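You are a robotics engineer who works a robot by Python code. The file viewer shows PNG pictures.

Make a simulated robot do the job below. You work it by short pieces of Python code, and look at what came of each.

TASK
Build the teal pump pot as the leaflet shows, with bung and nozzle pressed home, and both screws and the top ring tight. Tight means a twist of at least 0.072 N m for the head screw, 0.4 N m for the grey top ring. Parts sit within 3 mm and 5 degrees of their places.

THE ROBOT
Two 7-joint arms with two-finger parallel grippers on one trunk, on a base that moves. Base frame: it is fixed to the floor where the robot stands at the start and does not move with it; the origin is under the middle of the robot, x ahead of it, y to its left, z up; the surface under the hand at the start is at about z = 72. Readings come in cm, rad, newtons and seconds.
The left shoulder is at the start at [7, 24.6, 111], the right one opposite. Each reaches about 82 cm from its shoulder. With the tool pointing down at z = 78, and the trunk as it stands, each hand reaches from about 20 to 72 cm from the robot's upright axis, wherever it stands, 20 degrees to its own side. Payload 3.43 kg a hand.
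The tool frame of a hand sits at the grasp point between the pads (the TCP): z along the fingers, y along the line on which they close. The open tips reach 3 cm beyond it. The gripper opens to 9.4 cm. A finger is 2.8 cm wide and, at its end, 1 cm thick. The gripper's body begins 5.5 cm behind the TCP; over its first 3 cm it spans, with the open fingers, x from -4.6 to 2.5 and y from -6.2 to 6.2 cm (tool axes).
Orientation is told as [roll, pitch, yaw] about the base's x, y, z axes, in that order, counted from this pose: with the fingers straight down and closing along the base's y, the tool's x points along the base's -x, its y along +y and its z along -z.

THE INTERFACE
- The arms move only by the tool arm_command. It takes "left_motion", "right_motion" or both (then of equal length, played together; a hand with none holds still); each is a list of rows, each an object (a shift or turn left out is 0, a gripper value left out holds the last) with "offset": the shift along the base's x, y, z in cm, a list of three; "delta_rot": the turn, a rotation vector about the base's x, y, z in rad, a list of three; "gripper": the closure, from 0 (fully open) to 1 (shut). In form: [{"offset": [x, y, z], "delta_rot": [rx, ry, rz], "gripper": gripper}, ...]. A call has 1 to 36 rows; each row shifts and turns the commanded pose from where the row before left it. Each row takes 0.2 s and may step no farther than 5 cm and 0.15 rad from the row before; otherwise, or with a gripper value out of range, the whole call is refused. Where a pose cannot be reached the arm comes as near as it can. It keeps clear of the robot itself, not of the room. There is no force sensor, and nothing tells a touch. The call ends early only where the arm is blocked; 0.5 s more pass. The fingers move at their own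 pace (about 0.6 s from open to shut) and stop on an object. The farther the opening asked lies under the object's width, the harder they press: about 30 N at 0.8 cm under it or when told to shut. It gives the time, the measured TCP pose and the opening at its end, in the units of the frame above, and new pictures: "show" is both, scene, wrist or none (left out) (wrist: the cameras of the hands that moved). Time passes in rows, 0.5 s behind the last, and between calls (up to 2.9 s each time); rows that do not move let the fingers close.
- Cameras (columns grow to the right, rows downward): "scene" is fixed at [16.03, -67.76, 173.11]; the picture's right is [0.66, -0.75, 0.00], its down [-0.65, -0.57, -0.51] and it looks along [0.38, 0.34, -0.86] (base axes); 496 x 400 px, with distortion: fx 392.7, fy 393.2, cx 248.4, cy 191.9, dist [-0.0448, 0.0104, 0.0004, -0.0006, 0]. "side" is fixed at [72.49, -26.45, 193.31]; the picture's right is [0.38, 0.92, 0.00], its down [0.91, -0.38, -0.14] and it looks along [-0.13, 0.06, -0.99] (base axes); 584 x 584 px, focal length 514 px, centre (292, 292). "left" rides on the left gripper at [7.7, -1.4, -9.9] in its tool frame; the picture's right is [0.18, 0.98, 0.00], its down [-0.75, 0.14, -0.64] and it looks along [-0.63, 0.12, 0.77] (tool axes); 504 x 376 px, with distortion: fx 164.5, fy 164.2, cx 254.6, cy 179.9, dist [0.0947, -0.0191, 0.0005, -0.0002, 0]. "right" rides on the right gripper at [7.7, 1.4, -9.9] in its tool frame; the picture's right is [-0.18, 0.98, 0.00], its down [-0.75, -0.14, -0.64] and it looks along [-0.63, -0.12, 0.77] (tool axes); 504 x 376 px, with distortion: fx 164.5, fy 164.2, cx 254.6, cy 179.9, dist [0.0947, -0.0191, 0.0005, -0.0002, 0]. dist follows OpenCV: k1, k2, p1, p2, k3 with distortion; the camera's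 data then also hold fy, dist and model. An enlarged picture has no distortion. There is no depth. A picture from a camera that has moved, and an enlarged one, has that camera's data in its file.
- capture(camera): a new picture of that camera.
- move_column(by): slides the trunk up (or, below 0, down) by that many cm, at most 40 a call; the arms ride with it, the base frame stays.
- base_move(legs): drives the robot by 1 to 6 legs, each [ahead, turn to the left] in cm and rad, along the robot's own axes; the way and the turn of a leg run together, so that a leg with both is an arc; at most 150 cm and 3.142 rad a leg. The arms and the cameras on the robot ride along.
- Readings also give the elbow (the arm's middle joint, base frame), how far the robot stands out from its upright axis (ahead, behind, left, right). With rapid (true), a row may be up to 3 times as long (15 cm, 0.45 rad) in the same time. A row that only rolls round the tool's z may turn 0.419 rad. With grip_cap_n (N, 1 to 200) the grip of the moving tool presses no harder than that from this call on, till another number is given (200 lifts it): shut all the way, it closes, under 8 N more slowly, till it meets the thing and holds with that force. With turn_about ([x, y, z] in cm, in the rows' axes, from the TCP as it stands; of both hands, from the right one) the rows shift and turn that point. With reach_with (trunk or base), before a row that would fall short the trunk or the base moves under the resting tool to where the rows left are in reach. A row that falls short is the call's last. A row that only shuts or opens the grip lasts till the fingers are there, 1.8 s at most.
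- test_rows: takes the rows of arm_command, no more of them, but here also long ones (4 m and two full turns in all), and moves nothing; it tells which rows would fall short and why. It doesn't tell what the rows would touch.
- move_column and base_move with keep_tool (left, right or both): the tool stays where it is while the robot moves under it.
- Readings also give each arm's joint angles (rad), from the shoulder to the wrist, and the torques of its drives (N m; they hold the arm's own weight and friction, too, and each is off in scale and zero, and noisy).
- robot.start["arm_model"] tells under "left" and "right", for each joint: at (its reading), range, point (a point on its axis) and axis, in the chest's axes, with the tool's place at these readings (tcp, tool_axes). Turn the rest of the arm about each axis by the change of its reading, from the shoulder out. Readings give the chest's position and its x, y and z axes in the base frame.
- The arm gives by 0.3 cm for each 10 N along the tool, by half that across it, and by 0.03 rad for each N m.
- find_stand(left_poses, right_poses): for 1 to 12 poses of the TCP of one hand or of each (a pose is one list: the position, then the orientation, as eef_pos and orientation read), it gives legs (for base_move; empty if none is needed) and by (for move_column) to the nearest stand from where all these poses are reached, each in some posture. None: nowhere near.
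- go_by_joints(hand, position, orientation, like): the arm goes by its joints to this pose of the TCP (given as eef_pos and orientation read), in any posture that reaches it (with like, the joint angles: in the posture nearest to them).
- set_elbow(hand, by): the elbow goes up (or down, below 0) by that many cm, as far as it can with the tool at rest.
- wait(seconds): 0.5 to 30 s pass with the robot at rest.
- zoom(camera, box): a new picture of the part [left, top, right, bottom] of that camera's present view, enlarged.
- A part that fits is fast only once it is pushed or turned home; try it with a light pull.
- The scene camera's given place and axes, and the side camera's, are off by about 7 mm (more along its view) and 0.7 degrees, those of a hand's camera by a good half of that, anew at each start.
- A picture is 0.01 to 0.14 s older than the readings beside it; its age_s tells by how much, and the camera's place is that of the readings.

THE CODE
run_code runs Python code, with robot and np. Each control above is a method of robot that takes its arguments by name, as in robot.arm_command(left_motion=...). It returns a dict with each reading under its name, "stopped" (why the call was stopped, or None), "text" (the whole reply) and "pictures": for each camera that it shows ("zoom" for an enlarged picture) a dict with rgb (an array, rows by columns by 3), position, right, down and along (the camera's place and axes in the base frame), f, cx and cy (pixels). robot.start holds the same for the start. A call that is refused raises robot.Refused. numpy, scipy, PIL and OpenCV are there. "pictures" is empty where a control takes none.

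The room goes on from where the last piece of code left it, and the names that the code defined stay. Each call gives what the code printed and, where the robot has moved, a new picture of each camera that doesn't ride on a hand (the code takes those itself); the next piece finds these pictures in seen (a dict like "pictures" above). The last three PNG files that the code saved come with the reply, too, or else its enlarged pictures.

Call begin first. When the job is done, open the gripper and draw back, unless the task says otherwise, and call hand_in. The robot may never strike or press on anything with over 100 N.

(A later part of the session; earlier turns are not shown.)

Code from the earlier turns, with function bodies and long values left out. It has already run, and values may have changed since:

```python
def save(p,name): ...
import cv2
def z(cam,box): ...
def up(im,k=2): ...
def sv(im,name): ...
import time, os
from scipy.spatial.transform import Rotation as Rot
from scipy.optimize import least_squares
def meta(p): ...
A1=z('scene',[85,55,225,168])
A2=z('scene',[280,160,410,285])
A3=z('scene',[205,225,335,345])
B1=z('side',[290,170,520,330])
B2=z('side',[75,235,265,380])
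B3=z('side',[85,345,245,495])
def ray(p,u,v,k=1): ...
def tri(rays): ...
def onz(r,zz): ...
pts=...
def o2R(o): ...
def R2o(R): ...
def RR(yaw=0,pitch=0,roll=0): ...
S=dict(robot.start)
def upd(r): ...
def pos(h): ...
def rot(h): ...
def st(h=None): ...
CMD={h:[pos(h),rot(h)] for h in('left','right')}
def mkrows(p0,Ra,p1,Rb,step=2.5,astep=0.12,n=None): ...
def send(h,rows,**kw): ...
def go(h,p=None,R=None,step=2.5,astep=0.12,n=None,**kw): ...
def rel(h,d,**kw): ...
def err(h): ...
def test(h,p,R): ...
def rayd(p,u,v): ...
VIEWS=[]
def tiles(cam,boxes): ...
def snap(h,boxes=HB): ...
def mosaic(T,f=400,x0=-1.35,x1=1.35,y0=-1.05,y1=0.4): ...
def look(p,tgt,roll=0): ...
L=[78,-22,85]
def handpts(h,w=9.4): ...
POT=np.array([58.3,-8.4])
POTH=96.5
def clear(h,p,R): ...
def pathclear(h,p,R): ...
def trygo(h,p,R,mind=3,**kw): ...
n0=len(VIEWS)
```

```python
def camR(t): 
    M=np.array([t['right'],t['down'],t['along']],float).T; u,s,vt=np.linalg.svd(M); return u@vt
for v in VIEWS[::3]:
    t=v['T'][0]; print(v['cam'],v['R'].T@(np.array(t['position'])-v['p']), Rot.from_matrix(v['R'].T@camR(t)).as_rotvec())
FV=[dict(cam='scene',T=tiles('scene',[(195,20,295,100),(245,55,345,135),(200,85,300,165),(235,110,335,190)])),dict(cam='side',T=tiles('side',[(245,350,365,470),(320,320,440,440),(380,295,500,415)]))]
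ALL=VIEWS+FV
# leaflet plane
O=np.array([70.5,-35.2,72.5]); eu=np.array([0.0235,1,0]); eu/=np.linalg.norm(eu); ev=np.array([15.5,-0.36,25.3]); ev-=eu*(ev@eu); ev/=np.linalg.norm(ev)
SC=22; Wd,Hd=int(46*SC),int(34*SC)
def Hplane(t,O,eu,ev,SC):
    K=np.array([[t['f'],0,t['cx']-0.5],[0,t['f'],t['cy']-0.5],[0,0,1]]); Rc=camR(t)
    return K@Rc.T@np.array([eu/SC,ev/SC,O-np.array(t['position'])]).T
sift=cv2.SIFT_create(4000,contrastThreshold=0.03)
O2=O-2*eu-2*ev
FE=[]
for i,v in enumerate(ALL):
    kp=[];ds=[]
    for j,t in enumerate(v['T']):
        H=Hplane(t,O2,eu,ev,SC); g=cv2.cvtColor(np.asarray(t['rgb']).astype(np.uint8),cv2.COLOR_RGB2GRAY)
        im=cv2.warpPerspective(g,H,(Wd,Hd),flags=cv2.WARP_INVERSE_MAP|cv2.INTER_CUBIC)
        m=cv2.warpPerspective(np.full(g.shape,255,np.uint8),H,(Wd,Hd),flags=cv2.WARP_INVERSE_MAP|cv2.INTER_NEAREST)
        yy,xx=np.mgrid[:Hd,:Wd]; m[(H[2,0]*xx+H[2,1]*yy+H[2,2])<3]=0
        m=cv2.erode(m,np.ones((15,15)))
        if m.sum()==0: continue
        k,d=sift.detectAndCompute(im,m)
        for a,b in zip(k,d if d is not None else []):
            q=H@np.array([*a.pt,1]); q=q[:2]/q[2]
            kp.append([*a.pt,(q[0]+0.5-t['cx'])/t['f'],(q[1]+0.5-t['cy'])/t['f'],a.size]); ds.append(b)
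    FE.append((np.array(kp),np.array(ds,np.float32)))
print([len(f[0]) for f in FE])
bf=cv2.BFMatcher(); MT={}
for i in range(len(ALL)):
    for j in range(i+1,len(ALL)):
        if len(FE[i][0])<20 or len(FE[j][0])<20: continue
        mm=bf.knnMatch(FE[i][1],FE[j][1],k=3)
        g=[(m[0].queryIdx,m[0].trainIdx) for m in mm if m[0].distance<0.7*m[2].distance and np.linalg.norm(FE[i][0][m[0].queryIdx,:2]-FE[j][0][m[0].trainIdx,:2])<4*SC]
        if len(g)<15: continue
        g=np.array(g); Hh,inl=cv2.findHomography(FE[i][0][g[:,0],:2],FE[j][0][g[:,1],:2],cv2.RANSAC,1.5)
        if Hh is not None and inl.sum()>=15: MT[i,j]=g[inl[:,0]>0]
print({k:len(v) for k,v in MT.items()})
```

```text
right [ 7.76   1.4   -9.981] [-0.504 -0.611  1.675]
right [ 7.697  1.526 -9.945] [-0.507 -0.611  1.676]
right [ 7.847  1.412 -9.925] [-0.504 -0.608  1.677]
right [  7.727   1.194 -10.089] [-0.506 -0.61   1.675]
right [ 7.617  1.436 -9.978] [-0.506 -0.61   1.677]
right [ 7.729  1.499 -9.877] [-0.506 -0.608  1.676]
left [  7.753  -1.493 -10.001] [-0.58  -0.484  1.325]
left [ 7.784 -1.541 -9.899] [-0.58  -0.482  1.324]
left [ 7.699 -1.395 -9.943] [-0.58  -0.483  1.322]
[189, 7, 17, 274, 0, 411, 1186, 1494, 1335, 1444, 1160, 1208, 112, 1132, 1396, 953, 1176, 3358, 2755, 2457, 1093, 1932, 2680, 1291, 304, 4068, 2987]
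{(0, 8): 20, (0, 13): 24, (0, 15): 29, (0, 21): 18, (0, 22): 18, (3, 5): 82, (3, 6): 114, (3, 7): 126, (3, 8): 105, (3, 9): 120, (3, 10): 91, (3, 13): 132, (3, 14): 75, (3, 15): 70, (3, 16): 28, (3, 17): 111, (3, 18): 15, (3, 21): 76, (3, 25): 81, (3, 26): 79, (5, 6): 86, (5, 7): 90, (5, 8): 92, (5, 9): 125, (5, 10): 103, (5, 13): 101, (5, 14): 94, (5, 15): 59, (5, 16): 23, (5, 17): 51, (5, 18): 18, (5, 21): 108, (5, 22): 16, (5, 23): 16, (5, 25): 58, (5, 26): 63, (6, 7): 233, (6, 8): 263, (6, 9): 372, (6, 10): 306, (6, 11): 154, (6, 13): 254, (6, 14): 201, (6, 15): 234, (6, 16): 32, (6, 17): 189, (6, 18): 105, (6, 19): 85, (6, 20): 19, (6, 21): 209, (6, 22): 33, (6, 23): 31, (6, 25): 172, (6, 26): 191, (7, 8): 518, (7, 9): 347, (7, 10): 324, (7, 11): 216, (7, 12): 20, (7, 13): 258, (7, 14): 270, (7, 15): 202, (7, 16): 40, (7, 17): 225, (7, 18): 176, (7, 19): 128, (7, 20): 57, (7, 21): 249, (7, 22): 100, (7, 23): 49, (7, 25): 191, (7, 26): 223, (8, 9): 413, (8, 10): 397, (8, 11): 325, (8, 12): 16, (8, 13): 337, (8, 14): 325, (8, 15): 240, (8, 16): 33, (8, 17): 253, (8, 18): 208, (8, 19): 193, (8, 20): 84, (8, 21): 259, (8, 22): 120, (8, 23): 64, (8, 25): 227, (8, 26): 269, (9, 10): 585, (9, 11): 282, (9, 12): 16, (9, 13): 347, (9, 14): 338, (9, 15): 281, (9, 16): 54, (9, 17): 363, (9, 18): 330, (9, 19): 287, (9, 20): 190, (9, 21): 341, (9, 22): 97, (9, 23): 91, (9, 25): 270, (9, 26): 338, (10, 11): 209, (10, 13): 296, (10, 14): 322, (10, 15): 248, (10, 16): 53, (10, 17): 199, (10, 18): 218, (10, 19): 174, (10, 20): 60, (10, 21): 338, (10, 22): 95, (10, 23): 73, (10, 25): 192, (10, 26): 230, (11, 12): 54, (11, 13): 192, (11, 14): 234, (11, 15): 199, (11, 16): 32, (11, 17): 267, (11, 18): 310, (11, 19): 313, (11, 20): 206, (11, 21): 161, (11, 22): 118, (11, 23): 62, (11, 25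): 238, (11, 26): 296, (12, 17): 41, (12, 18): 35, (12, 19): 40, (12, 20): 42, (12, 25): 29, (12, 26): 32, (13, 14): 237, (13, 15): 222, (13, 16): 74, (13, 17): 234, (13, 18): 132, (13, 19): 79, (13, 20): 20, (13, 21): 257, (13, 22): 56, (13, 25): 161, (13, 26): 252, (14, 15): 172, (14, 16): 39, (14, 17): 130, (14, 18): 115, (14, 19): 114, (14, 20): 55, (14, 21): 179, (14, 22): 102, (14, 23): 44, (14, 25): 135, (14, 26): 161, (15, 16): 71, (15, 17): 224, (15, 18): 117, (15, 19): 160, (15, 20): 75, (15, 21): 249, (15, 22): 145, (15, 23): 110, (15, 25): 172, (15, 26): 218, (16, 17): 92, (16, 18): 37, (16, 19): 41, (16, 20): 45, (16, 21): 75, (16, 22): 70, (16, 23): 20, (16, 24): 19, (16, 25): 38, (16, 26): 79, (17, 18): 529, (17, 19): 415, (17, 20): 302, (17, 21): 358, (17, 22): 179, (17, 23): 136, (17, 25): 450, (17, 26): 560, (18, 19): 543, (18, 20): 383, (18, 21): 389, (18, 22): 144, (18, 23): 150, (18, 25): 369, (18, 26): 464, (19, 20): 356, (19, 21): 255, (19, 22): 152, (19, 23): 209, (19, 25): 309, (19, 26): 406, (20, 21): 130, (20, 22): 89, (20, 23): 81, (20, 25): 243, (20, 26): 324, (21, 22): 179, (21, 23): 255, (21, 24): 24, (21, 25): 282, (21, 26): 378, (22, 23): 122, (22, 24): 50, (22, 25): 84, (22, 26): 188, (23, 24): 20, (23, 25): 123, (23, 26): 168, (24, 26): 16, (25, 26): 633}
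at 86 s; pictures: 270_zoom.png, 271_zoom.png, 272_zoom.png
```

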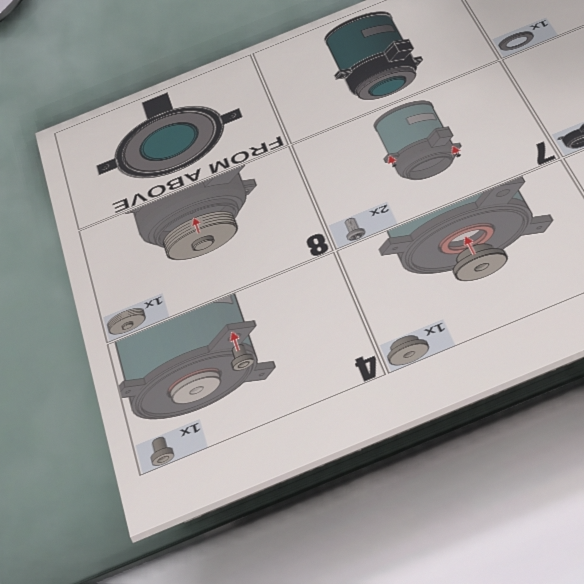

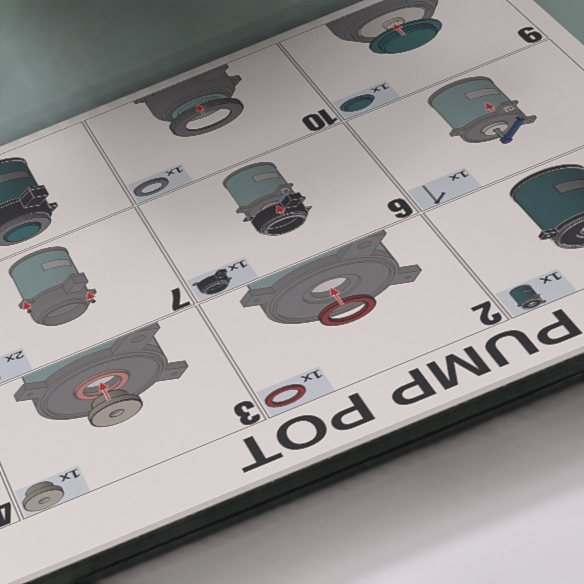

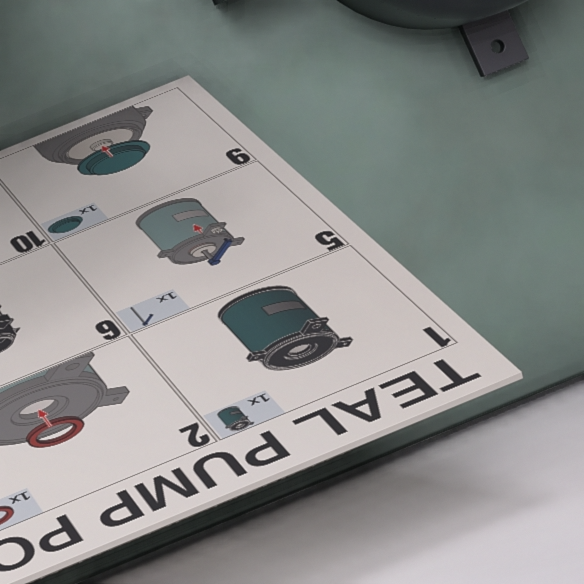

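```python
CAMS=['left','right','scene','side']
I=[];J=[];XI=[];XJ=[]
rng=np.random.default_rng(0)
for (i,j),g in MT.items():
    if len(g)>60: g=g[rng.choice(len(g),60,replace=False)]
    I+= [i]*len(g); J+=[j]*len(g); XI.append(FE[i][0][g[:,0],2:4]); XJ.append(FE[j][0][g[:,1],2:4])
I=np.array(I);J=np.array(J);XI=np.c_[np.vstack(XI),np.ones(len(I))];XJ=np.c_[np.vstack(XJ),np.ones(len(I))]
NV=len(ALL); ci=np.array([CAMS.index(v['cam']) for v in ALL])
RG=np.array([camR(v['T'][0]) for v in ALL]); CG=np.array([v['T'][0]['position'] for v in ALL],float)
nrm=np.cross(eu,ev)
def poses(x,RG,CG):
    c=x[:24].reshape(4,6)[ci]+x[27:].reshape(NV,6)
    return RG@Rot.from_rotvec(c[:,3:]).as_matrix(), CG+np.einsum('nij,nj->ni',RG,c[:,:3])
def resid(x,RG,CG,sp,sr):
    Rv,Cv=poses(x,RG,CG); n=nrm+x[24]*eu+x[25]*ev; d0=n@O+x[26]
    def hit(i,X):
        d=np.einsum('nij,nj->ni',Rv[i],X); s=(d0-Cv[i]@n)/(d@n); return Cv[i]+d*s[:,None]
    e=hit(I,XI)-hit(J,XJ)
    e=np.c_[e@eu,e@ev].ravel()/0.1
    e=e/np.sqrt(np.sqrt(1+e**2))
    pv=x[27:].reshape(NV,6)/np.array([sp]*3+[sr]*3)
    pv[-2:]*=100
    return np.r_[e,pv.ravel(),(x[:24].reshape(4,6)/np.array([.7]*3+[.012]*3)).ravel()]
t0=time.time()
sol=least_squares(resid,np.zeros(27+6*NV),args=(RG,CG,0.05,0.002),x_scale='jac',max_nfev=15)
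x=sol.x; print(time.time()-t0,np.std(sol.fun[:2*len(I)])*0.1)
print(x[:24].reshape(4,6),x[24:27]); print(x[27:].reshape(NV,6)*np.array([10]*3+[1000]*3))
```

```text
24.414703130722046 0.01930831007848553
[[ 0.122 -0.097 -0.56   0.001 -0.001  0.005]
 [ 0.251 -0.468  0.411 -0.008 -0.001 -0.003]
 [ 0.392 -0.427 -0.188 -0.004  0.011 -0.009]
 [-0.049  0.01   0.465 -0.001  0.002  0.002]] [0.005 0.026 0.685]
[[ 0.118 -0.063 -0.063  0.384  1.096 -0.109]
 [ 0.    -0.    -0.     0.    -0.     0.   ]
 [-0.     0.    -0.    -0.    -0.     0.   ]
 [ 0.    -0.006  0.005 -0.006  0.288 -0.51 ]
 [-0.     0.     0.    -0.     0.    -0.   ]
 [-0.412 -0.183 -1.247 -0.753 -0.051  0.589]
 [-0.346 -0.476 -0.202 -1.255  0.232 -0.441]
 [ 0.783 -0.216  0.432  0.485 -0.274  0.115]
 [-0.292  0.39   0.151 -0.319  0.461  0.249]
 [ 0.206 -0.751  0.347  2.851  0.351  0.377]
 [ 0.185  0.374 -0.541  0.546  1.341  0.986]
 [-0.052  0.53   0.311 -0.887 -0.826 -0.716]
 [-0.182 -0.205 -0.276  2.567 -1.352 -0.679]
 [-0.074  0.452  0.591 -0.456  0.407  0.564]
 [ 0.132 -0.09   0.698 -1.594  0.053  0.658]
 [-0.053  0.222 -0.186 -1.778 -1.742 -1.163]
 [-0.27  -0.133  0.525  1.199 -0.122 -0.826]
 [-0.387 -0.095 -0.007 -1.148 -0.841 -1.005]
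 [ 0.447 -0.265  0.468 -0.291  1.071 -0.783]
 [-0.346  0.513 -0.059 -0.835 -1.436 -0.296]
 [ 0.561 -0.173  0.092  1.364  0.581  1.088]
 [ 0.271  0.305 -0.105 -1.072  0.183  0.104]
 [-0.141 -0.172 -0.53   0.394  0.847  1.629]
 [ 0.06  -0.046 -0.506  0.773  0.023  0.621]
 [-0.189  0.061  0.095 -0.367 -0.342 -0.404]
 [ 0.    -0.    -0.    -0.     0.    -0.   ]
 [-0.     0.     0.    -0.     0.     0.   ]]
at 86 s; pictures: none, as the robot has not moved
```

```python
NOM={}
for h in('left','right'):
    vs=[v for v in VIEWS if v['cam']==h]
    NOM[h]=(np.mean([v['R'].T@(np.array(v['T'][0]['position'])-v['p']) for v in vs],0),Rot.from_matrix([v['R'].T@camR(v['T'][0]) for v in vs]).mean().as_matrix())
    print(h,NOM[h])
    print(np.array([np.r_[(np.array(v['T'][0]['position'])-v['p']-v['R']@NOM[h][0])*10, Rot.from_matrix(camR(v['T'][0])@(v['R']@NOM[h][1]).T).as_rotvec()*1000] for v in vs]))
RG2=RG.copy();CG2=CG.copy()
for i,v in enumerate(VIEWS):
    RG2[i]=v['R']@NOM[v['cam']][1]; CG2[i]=v['p']+v['R']@NOM[v['cam']][0]
sol2=least_squares(resid,x,args=(RG2,CG2,0.05,0.002),x_scale='jac',max_nfev=10)
x2=sol2.x; print(x2[:24].reshape(4,6),x2[24:27]); 
ok=[i for i in range(len(VIEWS)) if len(FE[i][0])>400]
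print(x[27:].reshape(NV,6)[ok].std(0)*np.array([10]*3+[1000]*3)); print(x2[27:].reshape(NV,6)[ok].std(0)*np.array([10]*3+[1000]*3))
# repeated readings at rest
for k in range(5):
    r=upd(robot.wait(seconds=0.5)); p=robot.capture(camera='left')['pictures']['left']; print(pos('left'),S['left_orientation'],p['position'],p['along'].tolist(),S['left_joint angles'],S['left_joint torques'])
```

```text
left (array([ 7.736, -1.448, -9.996]), array([[ 0.185, -0.753, -0.631],
       [ 0.983,  0.142,  0.118],
       [ 0.001, -0.642,  0.766]]))
[[ 0.044  1.908  0.916  1.3   -1.478 -2.295]
 [-0.296  0.452  1.599  2.401  2.22   1.45 ]
 [-0.359 -0.32  -0.086 -0.353 -0.475 -1.531]
 [ 0.732  0.177 -1.364 -0.001 -0.917  1.463]
 [-0.635 -0.817  2.254 -0.055 -0.633  0.655]
 [-0.415  0.964 -0.968  0.532 -0.466  0.021]
 [ 0.257 -0.31   0.054 -1.408  0.799  0.561]
 [ 0.608  0.864 -1.209 -2.232  0.443 -1.161]
 [ 0.645  0.053 -0.529 -1.515  0.127  1.692]]
right (array([ 7.759,  1.443, -9.964]), array([[-0.184, -0.754, -0.631],
       [ 0.983, -0.141, -0.118],
       [ 0.   , -0.642,  0.767]]))
[[-0.009 -0.433  0.174 -1.689 -0.438  0.057]
 [ 1.557 -1.446  1.016  1.332 -0.88   2.206]
 [-0.166 -0.449 -1.512  1.208  0.038  0.246]
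 [-0.919  0.472 -0.195  2.189  0.487 -0.623]
 [ 0.111 -0.527  0.512 -0.682  1.331 -0.439]
 [-0.44   1.048 -1.431 -0.5   -2.647 -1.278]
 [-0.562 -0.315 -0.778  0.42   1.735 -0.242]
 [-0.534 -1.583  0.418 -1.144  1.702  2.036]
 [-0.198 -0.524 -0.747  0.226  2.218 -0.318]
 [-1.512 -2.319 -0.449 -1.417 -0.766 -0.426]
 [-0.767 -0.013 -1.696 -0.463  0.053  0.938]
 [-1.182 -0.096 -1.107 -0.872  0.256 -1.783]
 [-0.963  0.583  0.89   0.667  1.505  0.165]
 [-2.351 -0.255 -1.047 -0.216 -2.718 -0.265]
 [-0.778 -0.695  0.691 -0.303  2.725 -0.042]
 [-0.757  0.05  -0.761 -0.247  1.387  0.711]]
[[ 0.074 -0.08  -0.538  0.     0.     0.004]
 [ 0.2   -0.445  0.453 -0.008  0.    -0.004]
 [ 0.493 -0.585 -0.067 -0.004  0.011 -0.011]
 [ 0.041  0.05   0.557 -0.002  0.001  0.   ]] [0.006 0.026 0.738]
[0.337 0.351 0.485 1.166 0.788 0.775]
[0.329 0.399 0.363 1.006 1.055 0.8  ]
[57.77 20.16 94.91] [-0.001, 0.0, -0.874] [ 51.78  25.16 104.87] [0.495, -0.4079, -0.7671] [2.398, -0.01, 0.117, 1.429, 0.227, -1.143, -0.421] [14.54, -0.05, -0.07, -7.6, -0.16, 0.22, -0.02]
[57.77 20.16 94.91] [-0.001, 0.002, -0.874] [ 51.78  25.16 104.87] [0.495, -0.4079, -0.7672] [2.398, -0.01, 0.117, 1.429, 0.227, -1.143, -0.421] [14.39, -0.19, 0.07, -7.55, -0.15, 0.2, 0.02]
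[57.77 20.16 94.91] [-0.001, 0.0, -0.874] [ 51.78  25.16 104.87] [0.495, -0.408, -0.7671] [2.398, -0.01, 0.117, 1.429, 0.227, -1.143, -0.421] [14.57, -0.26, -0.03, -7.53, -0.14, 0.22, 0.02]
[57.77 20.16 94.91] [-0.001, 0.0, -0.874] [ 51.78  25.16 104.87] [0.495, -0.408, -0.7671] [2.398, -0.01, 0.117, 1.429, 0.227, -1.143, -0.421] [14.62, -0.48, -0.03, -7.63, -0.14, 0.22, 0.03]
[57.77 20.16 94.91] [-0.001, 0.0, -0.874] [ 51.78  25.16 104.87] [0.495, -0.408, -0.7671] [2.398, -0.01, 0.117, 1.429, 0.227, -1.143, -0.421] [14.53, -0.17, -0.17, -7.5, -0.15, 0.19, -0.01]
at 88 s; pictures: scene, side
```

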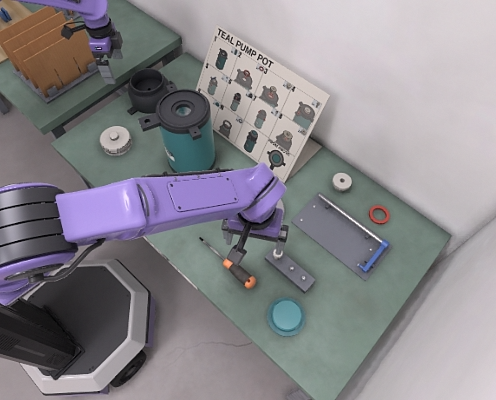

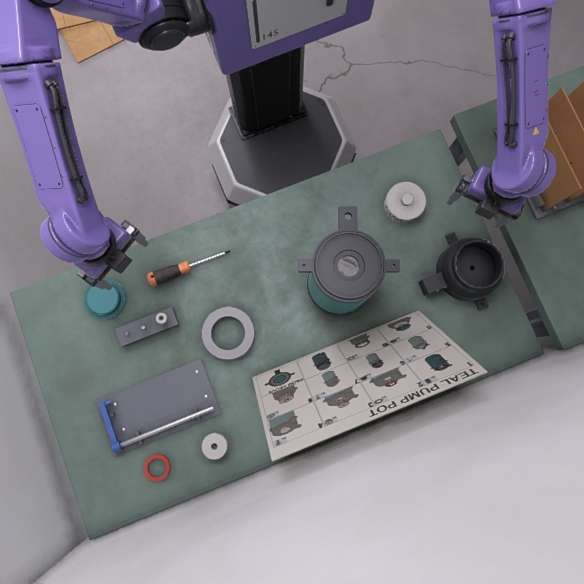

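```python
for h,sg in(('left',-1),('right',1)): NOM[h]=(np.array([7.74,1.44*sg,-9.95]),NOM[h][1])
def avgpose(h,t,p,R):
    R1=camR(t);C1=np.array(t['position'],float); R2=R@NOM[h][1]
    Rm=Rot.from_matrix([R1,R2]).mean().as_matrix(); C2=p+Rm@NOM[h][1].T@NOM[h][0]
    return Rm,(C1+C2)/2
RG3=RG.copy();CG3=CG.copy()
for i,v in enumerate(VIEWS): RG3[i],CG3[i]=avgpose(v['cam'],v['T'][0],v['p'],v['R'])
sol3=least_squares(resid,x,args=(RG3,CG3,0.04,0.001),x_scale='jac',max_nfev=12)
x3=sol3.x; print(x3[:24].reshape(4,6)*np.array([1]*3+[1000]*3),x3[24:27]); print(x3[27:].reshape(NV,6)[ok].std(0)*np.array([10]*3+[1000]*3))
cov=np.linalg.inv(sol3.jac.T@sol3.jac); print(np.sqrt(np.diag(cov))[:24].reshape(4,6)*np.array([1]*3+[1000]*3))
CAL={c:x3[:24].reshape(4,6)[i].copy() for i,c in enumerate(CAMS)}
Rv,Cv=poses(x3,RG3,CG3)
class Cam:
    def __init__(s,t,Rc,C,name,hp=None):
        s.rgb=np.asarray(t['rgb']).astype(np.uint8); s.f=t['f']; s.cx=t['cx']-0.5; s.cy=t['cy']-0.5; s.R=Rc; s.C=C; s.name=name; s.t=t
        if name in NOM:
            c=CAL[name]; Rn=Rc@Rot.from_rotvec(c[3:]).as_matrix().T; s.hR=Rn@NOM[name][1].T; s.hp=C-Rn@c[:3]-s.hR@NOM[name][0]
    def proj(s,P):
        q=(np.asarray(P,float)-s.C)@s.R; return np.stack([q[...,0]/q[...,2]*s.f+s.cx,q[...,1]/q[...,2]*s.f+s.cy],-1)
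    def depth(s,P): return ((np.asarray(P,float)-s.C)@s.R)[...,2]
    def ray(s,u,v,k=1):
        u=(u+0.5)/k-0.5; v=(v+0.5)/k-0.5
        d=s.R@np.array([(u-s.cx)/s.f,(v-s.cy)/s.f,1]); return s.C,d/np.linalg.norm(d)
    def sees(s,P,m=5):
        u=s.proj(P); return s.depth(P)>0 and m<u[0]<s.rgb.shape[1]-m and m<u[1]<s.rgb.shape[0]-m
def mkcam(t,name):
    if name in NOM: Rg,Cg=avgpose(name,t,pos(name),rot(name))
    else: Rg,Cg=camR(t),np.array(t['position'],float)
    c=CAL[name]; return Cam(t,Rg@Rot.from_rotvec(c[3:]).as_matrix(),Cg+Rg@c[:3],name)
VC=[[Cam(t,Rv[i],Cv[i],v['cam']) for t in v['T']] for i,v in enumerate(VIEWS)]
a1,a2,a3=[mkcam(t,'scene') for t in(A1,A2,A3)]; b1,b2,b3=[mkcam(t,'side') for t in(B1,B2,B3)]
mp={id(A1):a1,id(A2):a2,id(A3):a3,id(B1):b1,id(B2):b2,id(B3):b3}
PT={}
for n,(a,u,v,b,u2,v2) in pts.items():
    PT[n],e=tri([mp[id(a)].ray(u,v,2),mp[id(b)].ray(u2,v2,2)]); print(n,PT[n],e)
def crops(P,cams,half=2.0,size=160):
    out=[]
    for c in cams:
        u=c.proj(P); s=size/(2*half*c.f/c.depth(P)); M=np.array([[s,0,size/2-u[0]*s],[0,s,size/2-u[1]*s]])
        im=cv2.warpAffine(c.rgb,M,(size,size),flags=cv2.INTER_CUBIC); cv2.drawMarker(im,(size//2,size//2),(255,0,0),cv2.MARKER_CROSS,7,1); out.append(im)
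    return out
def best(P):
    o=[]
    for i,vc in enumerate(VC):
        cs=[c for c in vc if c.sees(P,10)]
        if cs: o.append((i,cs[0]))
    return o
def grid(ims,n):
    ims=list(ims); ims+=[np.zeros_like(ims[0])]*((-len(ims))%n)
    return np.vstack([np.hstack(ims[i:i+n]) for i in range(0,len(ims),n)])
ims=[]
for n in['earR','earL','s1']:
    b=best(PT[n]); cs=crops(PT[n],[c for i,c in b],1.5,130)
    for (i,c),im in zip(b,cs): cv2.putText(im,str(i),(2,12),0,0.45,(255,255,0),1)
    ims+=cs
sv(grid(ims,9),'a.png')
```

```text
[[ 0.096 -0.076 -0.582  0.446 -0.509  4.14 ]
 [ 0.221 -0.457  0.4   -7.592 -0.283 -3.427]
 [ 0.431 -0.499 -0.184 -3.826 11.373 -9.95 ]
 [ 0.004  0.015  0.464 -1.772  1.384  0.981]] [0.006 0.026 0.718]
[0.203 0.224 0.305 0.659 0.543 0.456]
[[0.025 0.029 0.027 0.541 0.566 0.52 ]
 [0.021 0.023 0.023 0.441 0.467 0.444]
 [0.1   0.1   0.074 0.871 0.838 0.506]
 [0.066 0.054 0.062 0.487 0.601 0.477]]
spouthole [49.94  -4.971 95.379] [0.0, 0.0]
earR [ 55.616 -16.786  95.44 ] [0.014, 0.014]
earL [62.319 -0.723 95.38 ] [0.018, 0.018]
potc [59.012 -8.791 95.721] [0.034, 0.034]
bellowtop [47.205 13.56  76.707] [0.007, 0.007]
headear1 [59.108 20.941 72.543] [0.004, 0.004]
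headear2 [76.55  20.649 72.566] [0.022, 0.022]
headhole [67.855 20.777 76.126] [0.007, 0.007]
headtop [67.949 20.961 80.033] [0.12, 0.12]
bung [ 82.107 -48.91   75.474] [0.018, 0.018]
gasket [ 81.679 -63.106  72.52 ] [0.03, 0.03]
riv1 [ 71.225 -47.247  72.381] [0.003, 0.003]
riv2 [ 65.247 -47.15   72.376] [0.012, 0.012]
riv3 [ 70.873 -67.221  72.429] [0.01, 0.01]
nozzle [ 51.234 -49.399  77.001] [0.007, 0.007]
s1 [ 51.123 -54.399  74.844] [0.004, 0.004]
s2 [ 51.065 -58.401  74.805] [0.002, 0.002]
button [ 41.045 -60.974  74.164] [0.031, 0.031]
sdtip [ 41.71  -29.345  72.216] [0.032, 0.032]
sdhole [ 40.957 -48.26   75.155] [0.02, 0.02]
tubeend [ 74.378 -46.293  73.962] [0.013, 0.013]
pin [ 64.175 -67.257  73.807] [0.024, 0.024]
at 88 s; pictures: a.png
```

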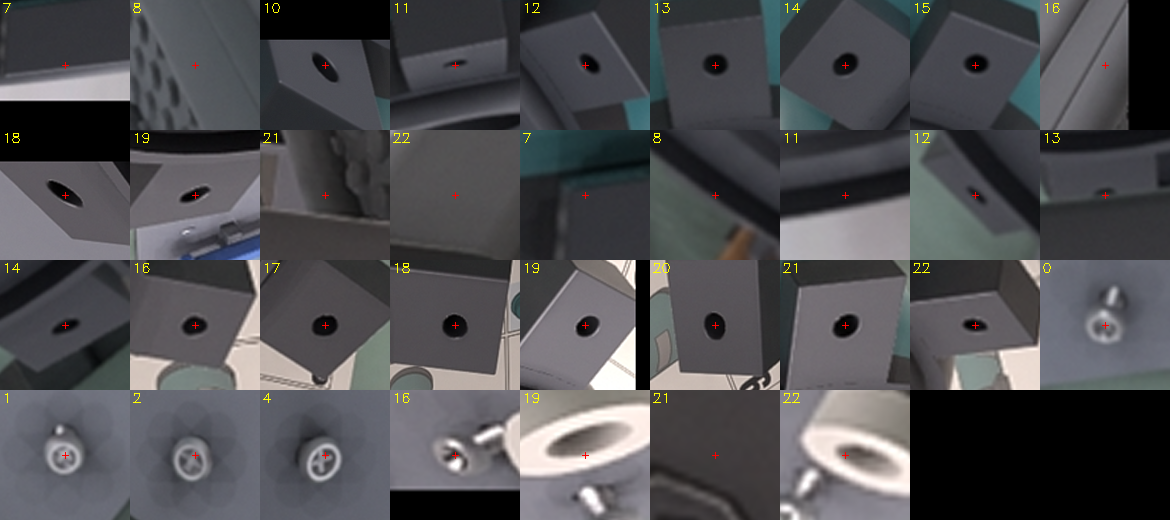

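```python
from scipy.ndimage import map_coordinates, gaussian_filter
BASE={k:meta(p) for k,p in robot.start['pictures'].items()}
SZ={'scene':(496,400),'side':(584,584),'left':(504,376),'right':(504,376)}
def fullpx(name,P):
    b=BASE[name]
    if name in NOM: Rg=rot(name)@NOM[name][1]; Cg=pos(name)+rot(name)@NOM[name][0]
    else: Rg=camR(b);Cg=np.array(b['position'])
    c=CAL[name]; Rc=Rg@Rot.from_rotvec(c[3:]).as_matrix(); C=Cg+Rg@c[:3]
    q=(np.array(P,float)-C)@Rc
    K=np.array([[b['f'],0,b['cx']],[0,b.get('fy',b['f']),b['cy']],[0,0,1]])
    return cv2.projectPoints(q[None],np.zeros(3),np.zeros(3),K,np.array(b.get('dist',np.zeros(5)),float))[0][0,0]
def zat(name,P,k=6):
    u=fullpx(name,P); W,H=SZ[name]; w=W/k;h=H/k
    x0=int(np.clip(u[0]-w/2,0,W-np.ceil(w)));y0=int(np.clip(u[1]-h/2,0,H-np.ceil(h)))
    return mkcam(z(name,[x0,y0,x0+int(np.ceil(w)),y0+int(np.ceil(h))]),name)
def basis(n):
    n=np.array(n,float);n/=np.linalg.norm(n); a=np.array([1,0,0.]) if abs(n[0])<0.9 else np.array([0,1.,0]); a=a-n*(a@n);a/=np.linalg.norm(a); return a,np.cross(n,a)
def circ(c,r,n=(0,0,1),N=120,th=None):
    a,b=basis(n); th=np.linspace(0,2*np.pi,N,endpoint=False) if th is None else th
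    return np.array(c,float)+r*(np.outer(np.cos(th),a)+np.outer(np.sin(th),b))
def draw(c,items,k=2,crop=None):
    im=up(c.rgb,k).copy()
    cols=[(255,0,0),(0,255,0),(255,255,0),(0,200,255),(255,0,255),(255,128,0)]
    for i,P in enumerate(items):
        P=np.atleast_2d(P); U=(c.proj(P)+0.5)*k-0.5
        if len(P)==1: cv2.drawMarker(im,tuple(int(round(a)) for a in U[0]),cols[i%6],cv2.MARKER_CROSS,11,1)
        else:
            for u in U:
                if abs(u).max()<1e4: cv2.circle(im,(int(round(u[0]*8)),int(round(u[1]*8))),6,cols[i%6],-1,cv2.LINE_AA,3)
    return im
def edges(c,P,Pout,w,sign=0,thr=4):
    U=c.proj(P); T=np.roll(U,-1,0)-np.roll(U,1,0); Nn=np.c_[T[:,1],-T[:,0]]; Nn/=np.linalg.norm(Nn,axis=1)[:,None]
    Nn*=np.sign(((c.proj(Pout)-U)*Nn).sum(1))[:,None]
    s=np.arange(-w-1,w+1.01,0.25); Q=U[:,None]+Nn[:,None]*s[None,:,None]
    if not hasattr(c,'sm'): c.sm=[gaussian_filter(c.rgb[...,i].astype(float),0.8) for i in range(3)]
    V=np.stack([map_coordinates(m,[Q[...,1],Q[...,0]],order=3,mode='nearest',prefilter=False) for m in c.sm],-1)
    G=np.gradient(V,0.25,axis=1); Gm=np.linalg.norm(G,axis=2)/1.732
    if sign: Gm=Gm*(np.sign(G.sum(2))==sign)
    Gm=Gm[:,4:-4]; j=Gm.argmax(1); g=Gm.max(1); ok=(g>thr)&(j>0)&(j<Gm.shape[1]-1)
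    H,W=c.rgb.shape[:2]; ok&=(U[:,0]>w+2)&(U[:,0]<W-w-2)&(U[:,1]>w+2)&(U[:,1]<H-w-2)
    return U+Nn*s[4:-4][j][:,None],Nn,ok
def fitc(cams,c,r,n=(0,0,1),w=0.2,fixz=False,fixr=False,sign=0,arcs=None,thr=3,tilt=False,verbose=True):
    x=np.r_[c,r,0,0].astype(float); free=[0,1]+([] if fixz else [2])+([] if fixr else [3])+([4,5] if tilt else [])
    a,b=basis(n); n=np.array(n,float)/np.linalg.norm(n); th=np.linspace(0,2*np.pi,120,endpoint=False)
    def PP(x,dr=0):
        Rt=Rot.from_rotvec(x[4]*a+x[5]*b).as_matrix(); return x[:3]+(x[3]+dr)*(np.outer(np.cos(th),Rt@a)+np.outer(np.sin(th),Rt@b))
    for it,ww in enumerate([w,w*0.6,w*0.35]):
        E=[]
        for i,cm in enumerate(cams):
            U,Nn,ok=edges(cm,PP(x),PP(x,0.05),max(1.5,ww*cm.f/cm.depth(x[:3])),sign,thr)
            if arcs is not None and arcs[i] is not None: ok&=arcs[i](th,PP(x))
            E.append((U,Nn,ok))
        def f(y):
            xx=x.copy();xx[free]=y
            return np.concatenate([((cm.proj(PP(xx))-U)*Nn).sum(1)[ok] for cm,(U,Nn,ok) in zip(cams,E)])
        s=least_squares(f,x[free],loss='cauchy',f_scale=0.5); x[free]=s.x
    if verbose: print('circle',x[:3],'r %.3f'%x[3],('tilt deg',np.degrees(x[4:])) if tilt else '','n',[int(e[2].sum()) for e in E],'med px %.2f'%np.median(abs(s.fun)))
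    return x
PC=(PT['earR']+PT['earL'])/2
c1=zat('side',PC,5); c2=zat('scene',PC,4.5)
sv(draw(c1,[circ(PC,2.0),circ(PC,3.0),circ(PC,6),circ(PC,7)]),'a.png'); sv(draw(c2,[PC]),'b.png')
```

```text
at 88 s; pictures: a.png, b.png
```

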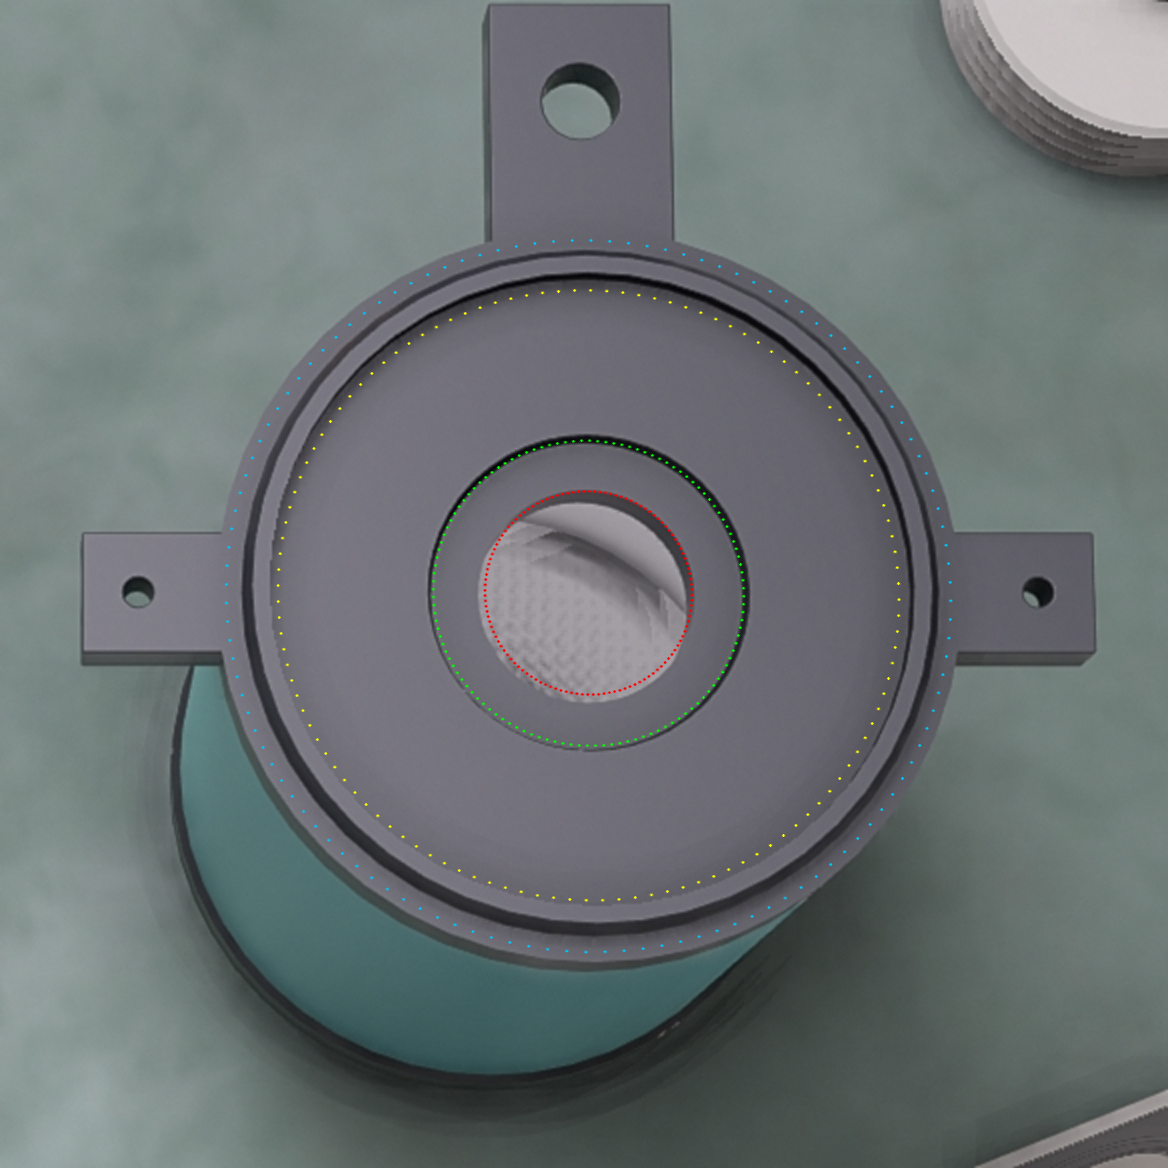

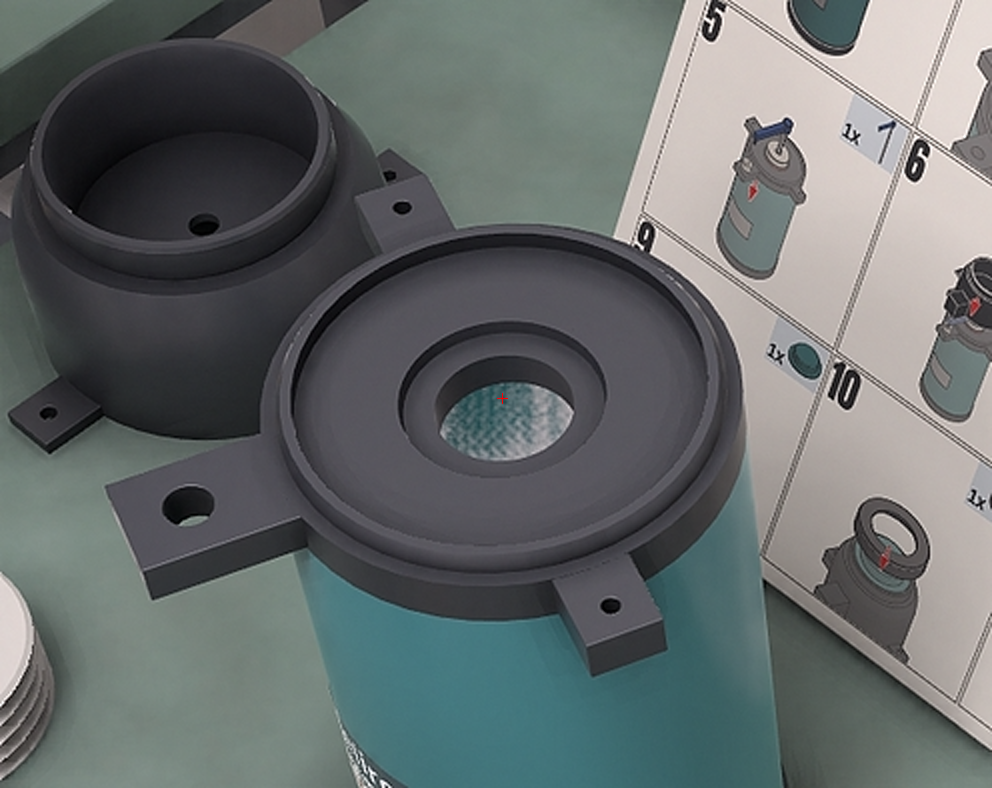

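```python
def seeing(P,idx): return [c for i in idx for c in VC[i] if c.sees(P,30)][:8]
cs=[c1,c2]+seeing(PC,[13,16,17])
print('recess'); f1=fitc(cs,PC,3.08,w=0.2)
print('neck'); f2=fitc(cs,PC-[0,0,0.45],2.07,w=0.2)
print('lip in'); f3=fitc(cs,PC+[0,0,0.7],6.2,w=0.2)
print('spout'); f4=fitc([c1,c2]+seeing(PT['spouthole'],[14,16,21]),PT['spouthole'],0.76,w=0.15)
print('earR'); f5=fitc([c1,c2]+seeing(PT['earR'],[13,14,15]),PT['earR'],0.3,w=0.1)
print('earL'); f6=fitc([c1,c2]+seeing(PT['earL'],[16,17,18,19,20,21]),PT['earL'],0.3,w=0.1)
sv(draw(c2,[circ(f[:3],f[3]) for f in(f1,f2,f3,f4,f5,f6)]),'a.png')
g1=zat('side',[79,-56,73],5); g2=zat('scene',[81,-56,73],5)
print('gasket'); fg=fitc([g1,g2],PT['gasket'],3.0,w=0.3); fg2=fitc([g1,g2],PT['gasket'],2.1,w=0.3)
print('bung'); fb=fitc([g1,g2],PT['bung'],2.8,w=0.3); fb2=fitc([g1,g2],PT['bung'],0.72,w=0.2)
sv(draw(g2,[circ(f[:3],f[3],N=40) for f in(fg,fg2,fb,fb2)]),'b.png');sv(draw(g1,[circ(f[:3],f[3],N=40) for f in(fg,fg2,fb,fb2)]),'c.png')
```

```text
recess
circle [58.971 -8.762 95.421] r 3.112  n [120, 120, 112, 120, 120] med px 0.20
neck
circle [58.968 -8.76  95.024] r 2.094  n [109, 115, 116, 113, 113] med px 0.20
lip in
circle [58.966 -8.76  96.023] r 6.185  n [120, 120, 120, 120, 73] med px 0.17
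spout
circle [49.921 -4.963 95.391] r 0.748  n [114, 112, 106, 94, 111] med px 0.24
earR
circle [ 55.596 -16.8    95.432] r 0.275  n [76, 120, 120, 120, 120] med px 0.25
earL
circle [62.318 -0.727 95.408] r 0.282  n [115, 120, 120, 120, 120, 120, 120, 120] med px 0.25
gasket
circle [ 81.655 -63.068  72.705] r 2.931  n [120, 120] med px 0.16
circle [ 81.658 -63.071  72.688] r 2.056  n [120, 120] med px 0.09
bung
circle [ 82.083 -48.894  75.455] r 2.796  n [120, 120] med px 0.12
circle [ 82.087 -48.897  75.565] r 0.745  n [120, 120] med px 0.04
at 88 s; pictures: a.png, b.png, c.png
```

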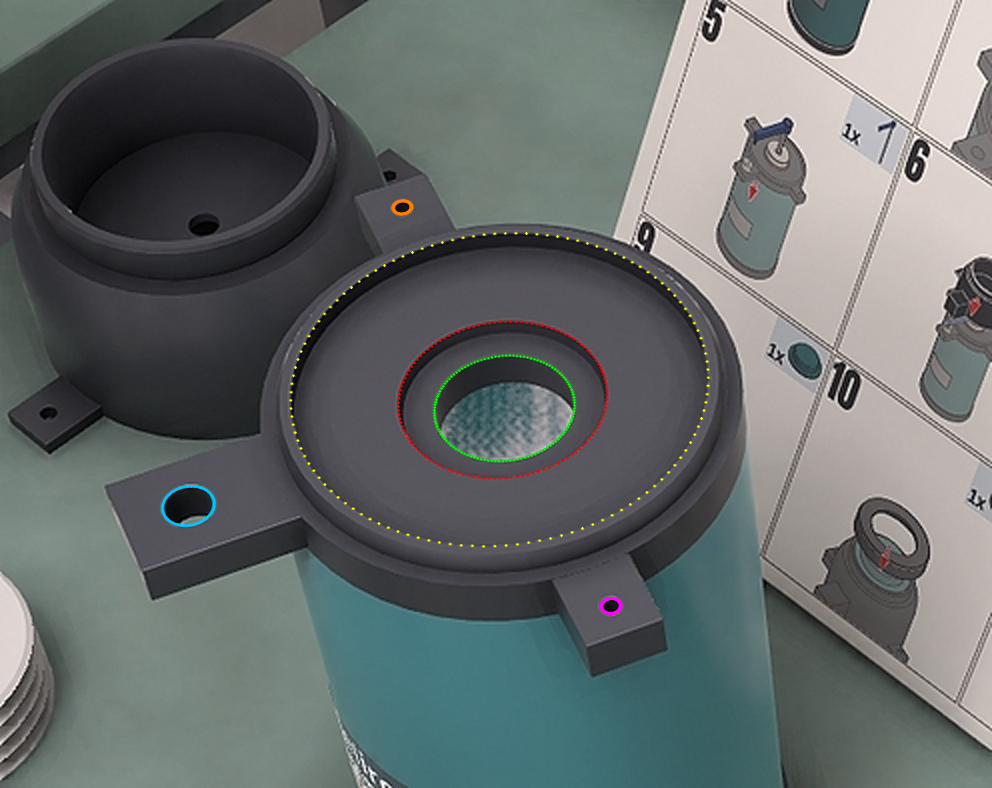

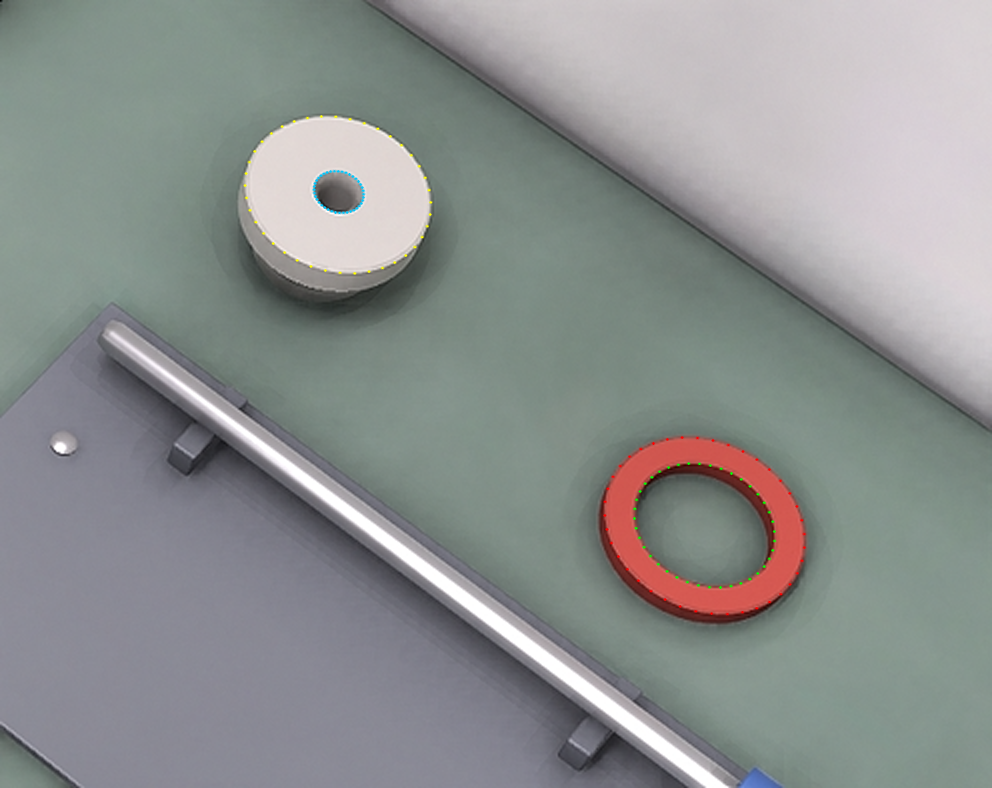

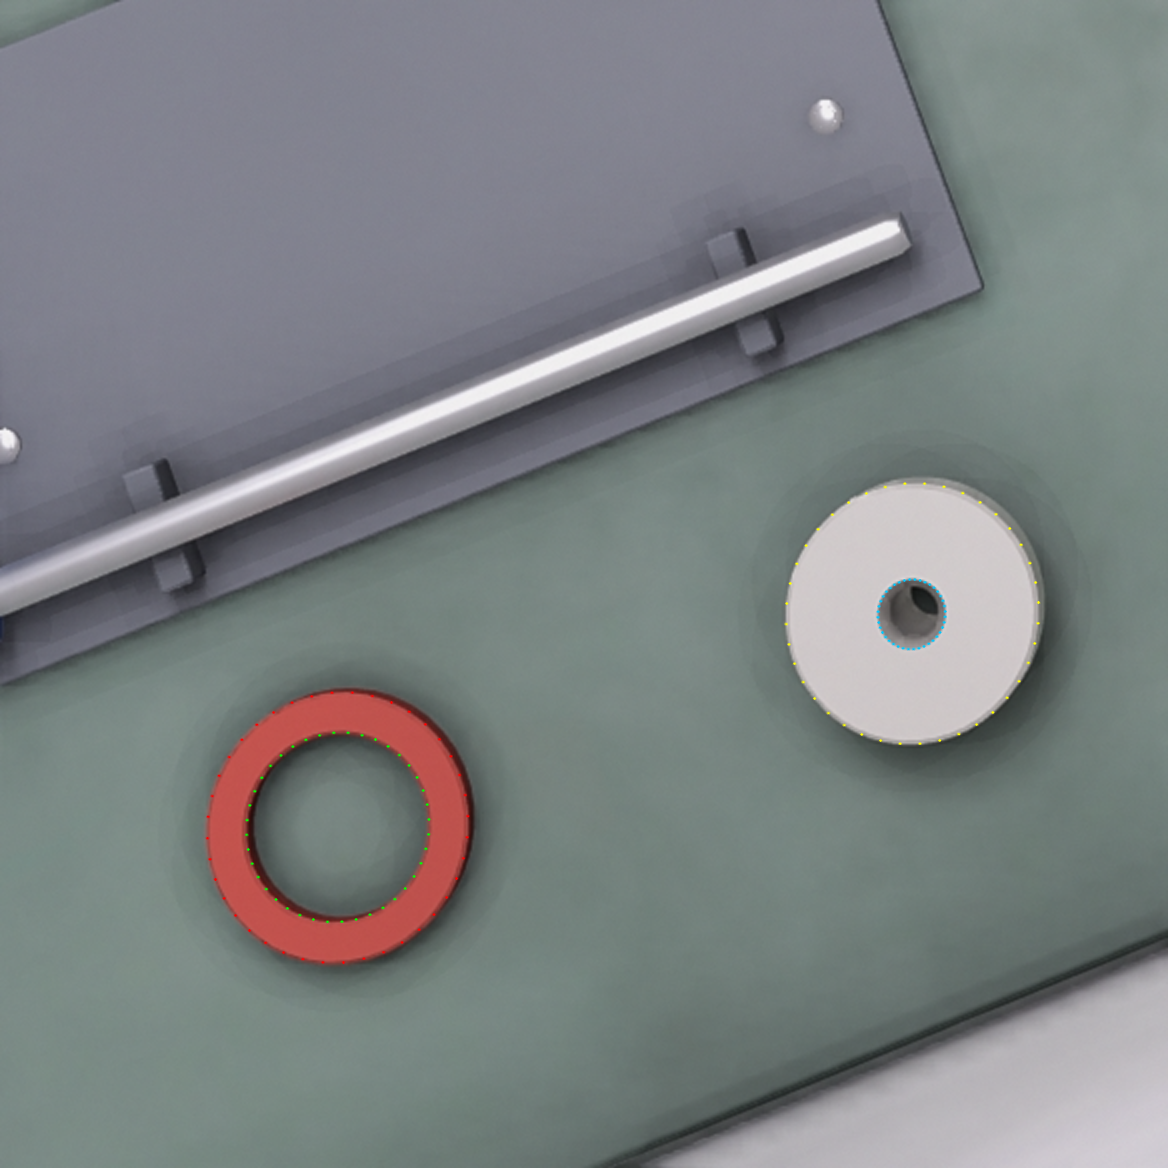

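```python
k1=mkcam(z('side',[150,0,400,250]),'side'); k2=mkcam(z('scene',[0,200,248,400]),'scene')
sv(up(k1.rgb),'a.png'); sv(up(k2.rgb),'b.png')
print(robot.find_stand(right_poses=[[81.66,-63.07,75,0,0,0],[82,-49,77,0,0,0],[59,-8.8,100,0,0,0.8]])['text'])
sv(np.vstack([mosaic(VIEWS[i]['T'],400) for i in (12,21)]),'c.png')
```

```text
legs: [[0.0, -0.644], [37.5, 0.0], [0.0, 0.644]]
by: 0.0
at 88 s; pictures: scene, side, a.png, b.png, c.png
```

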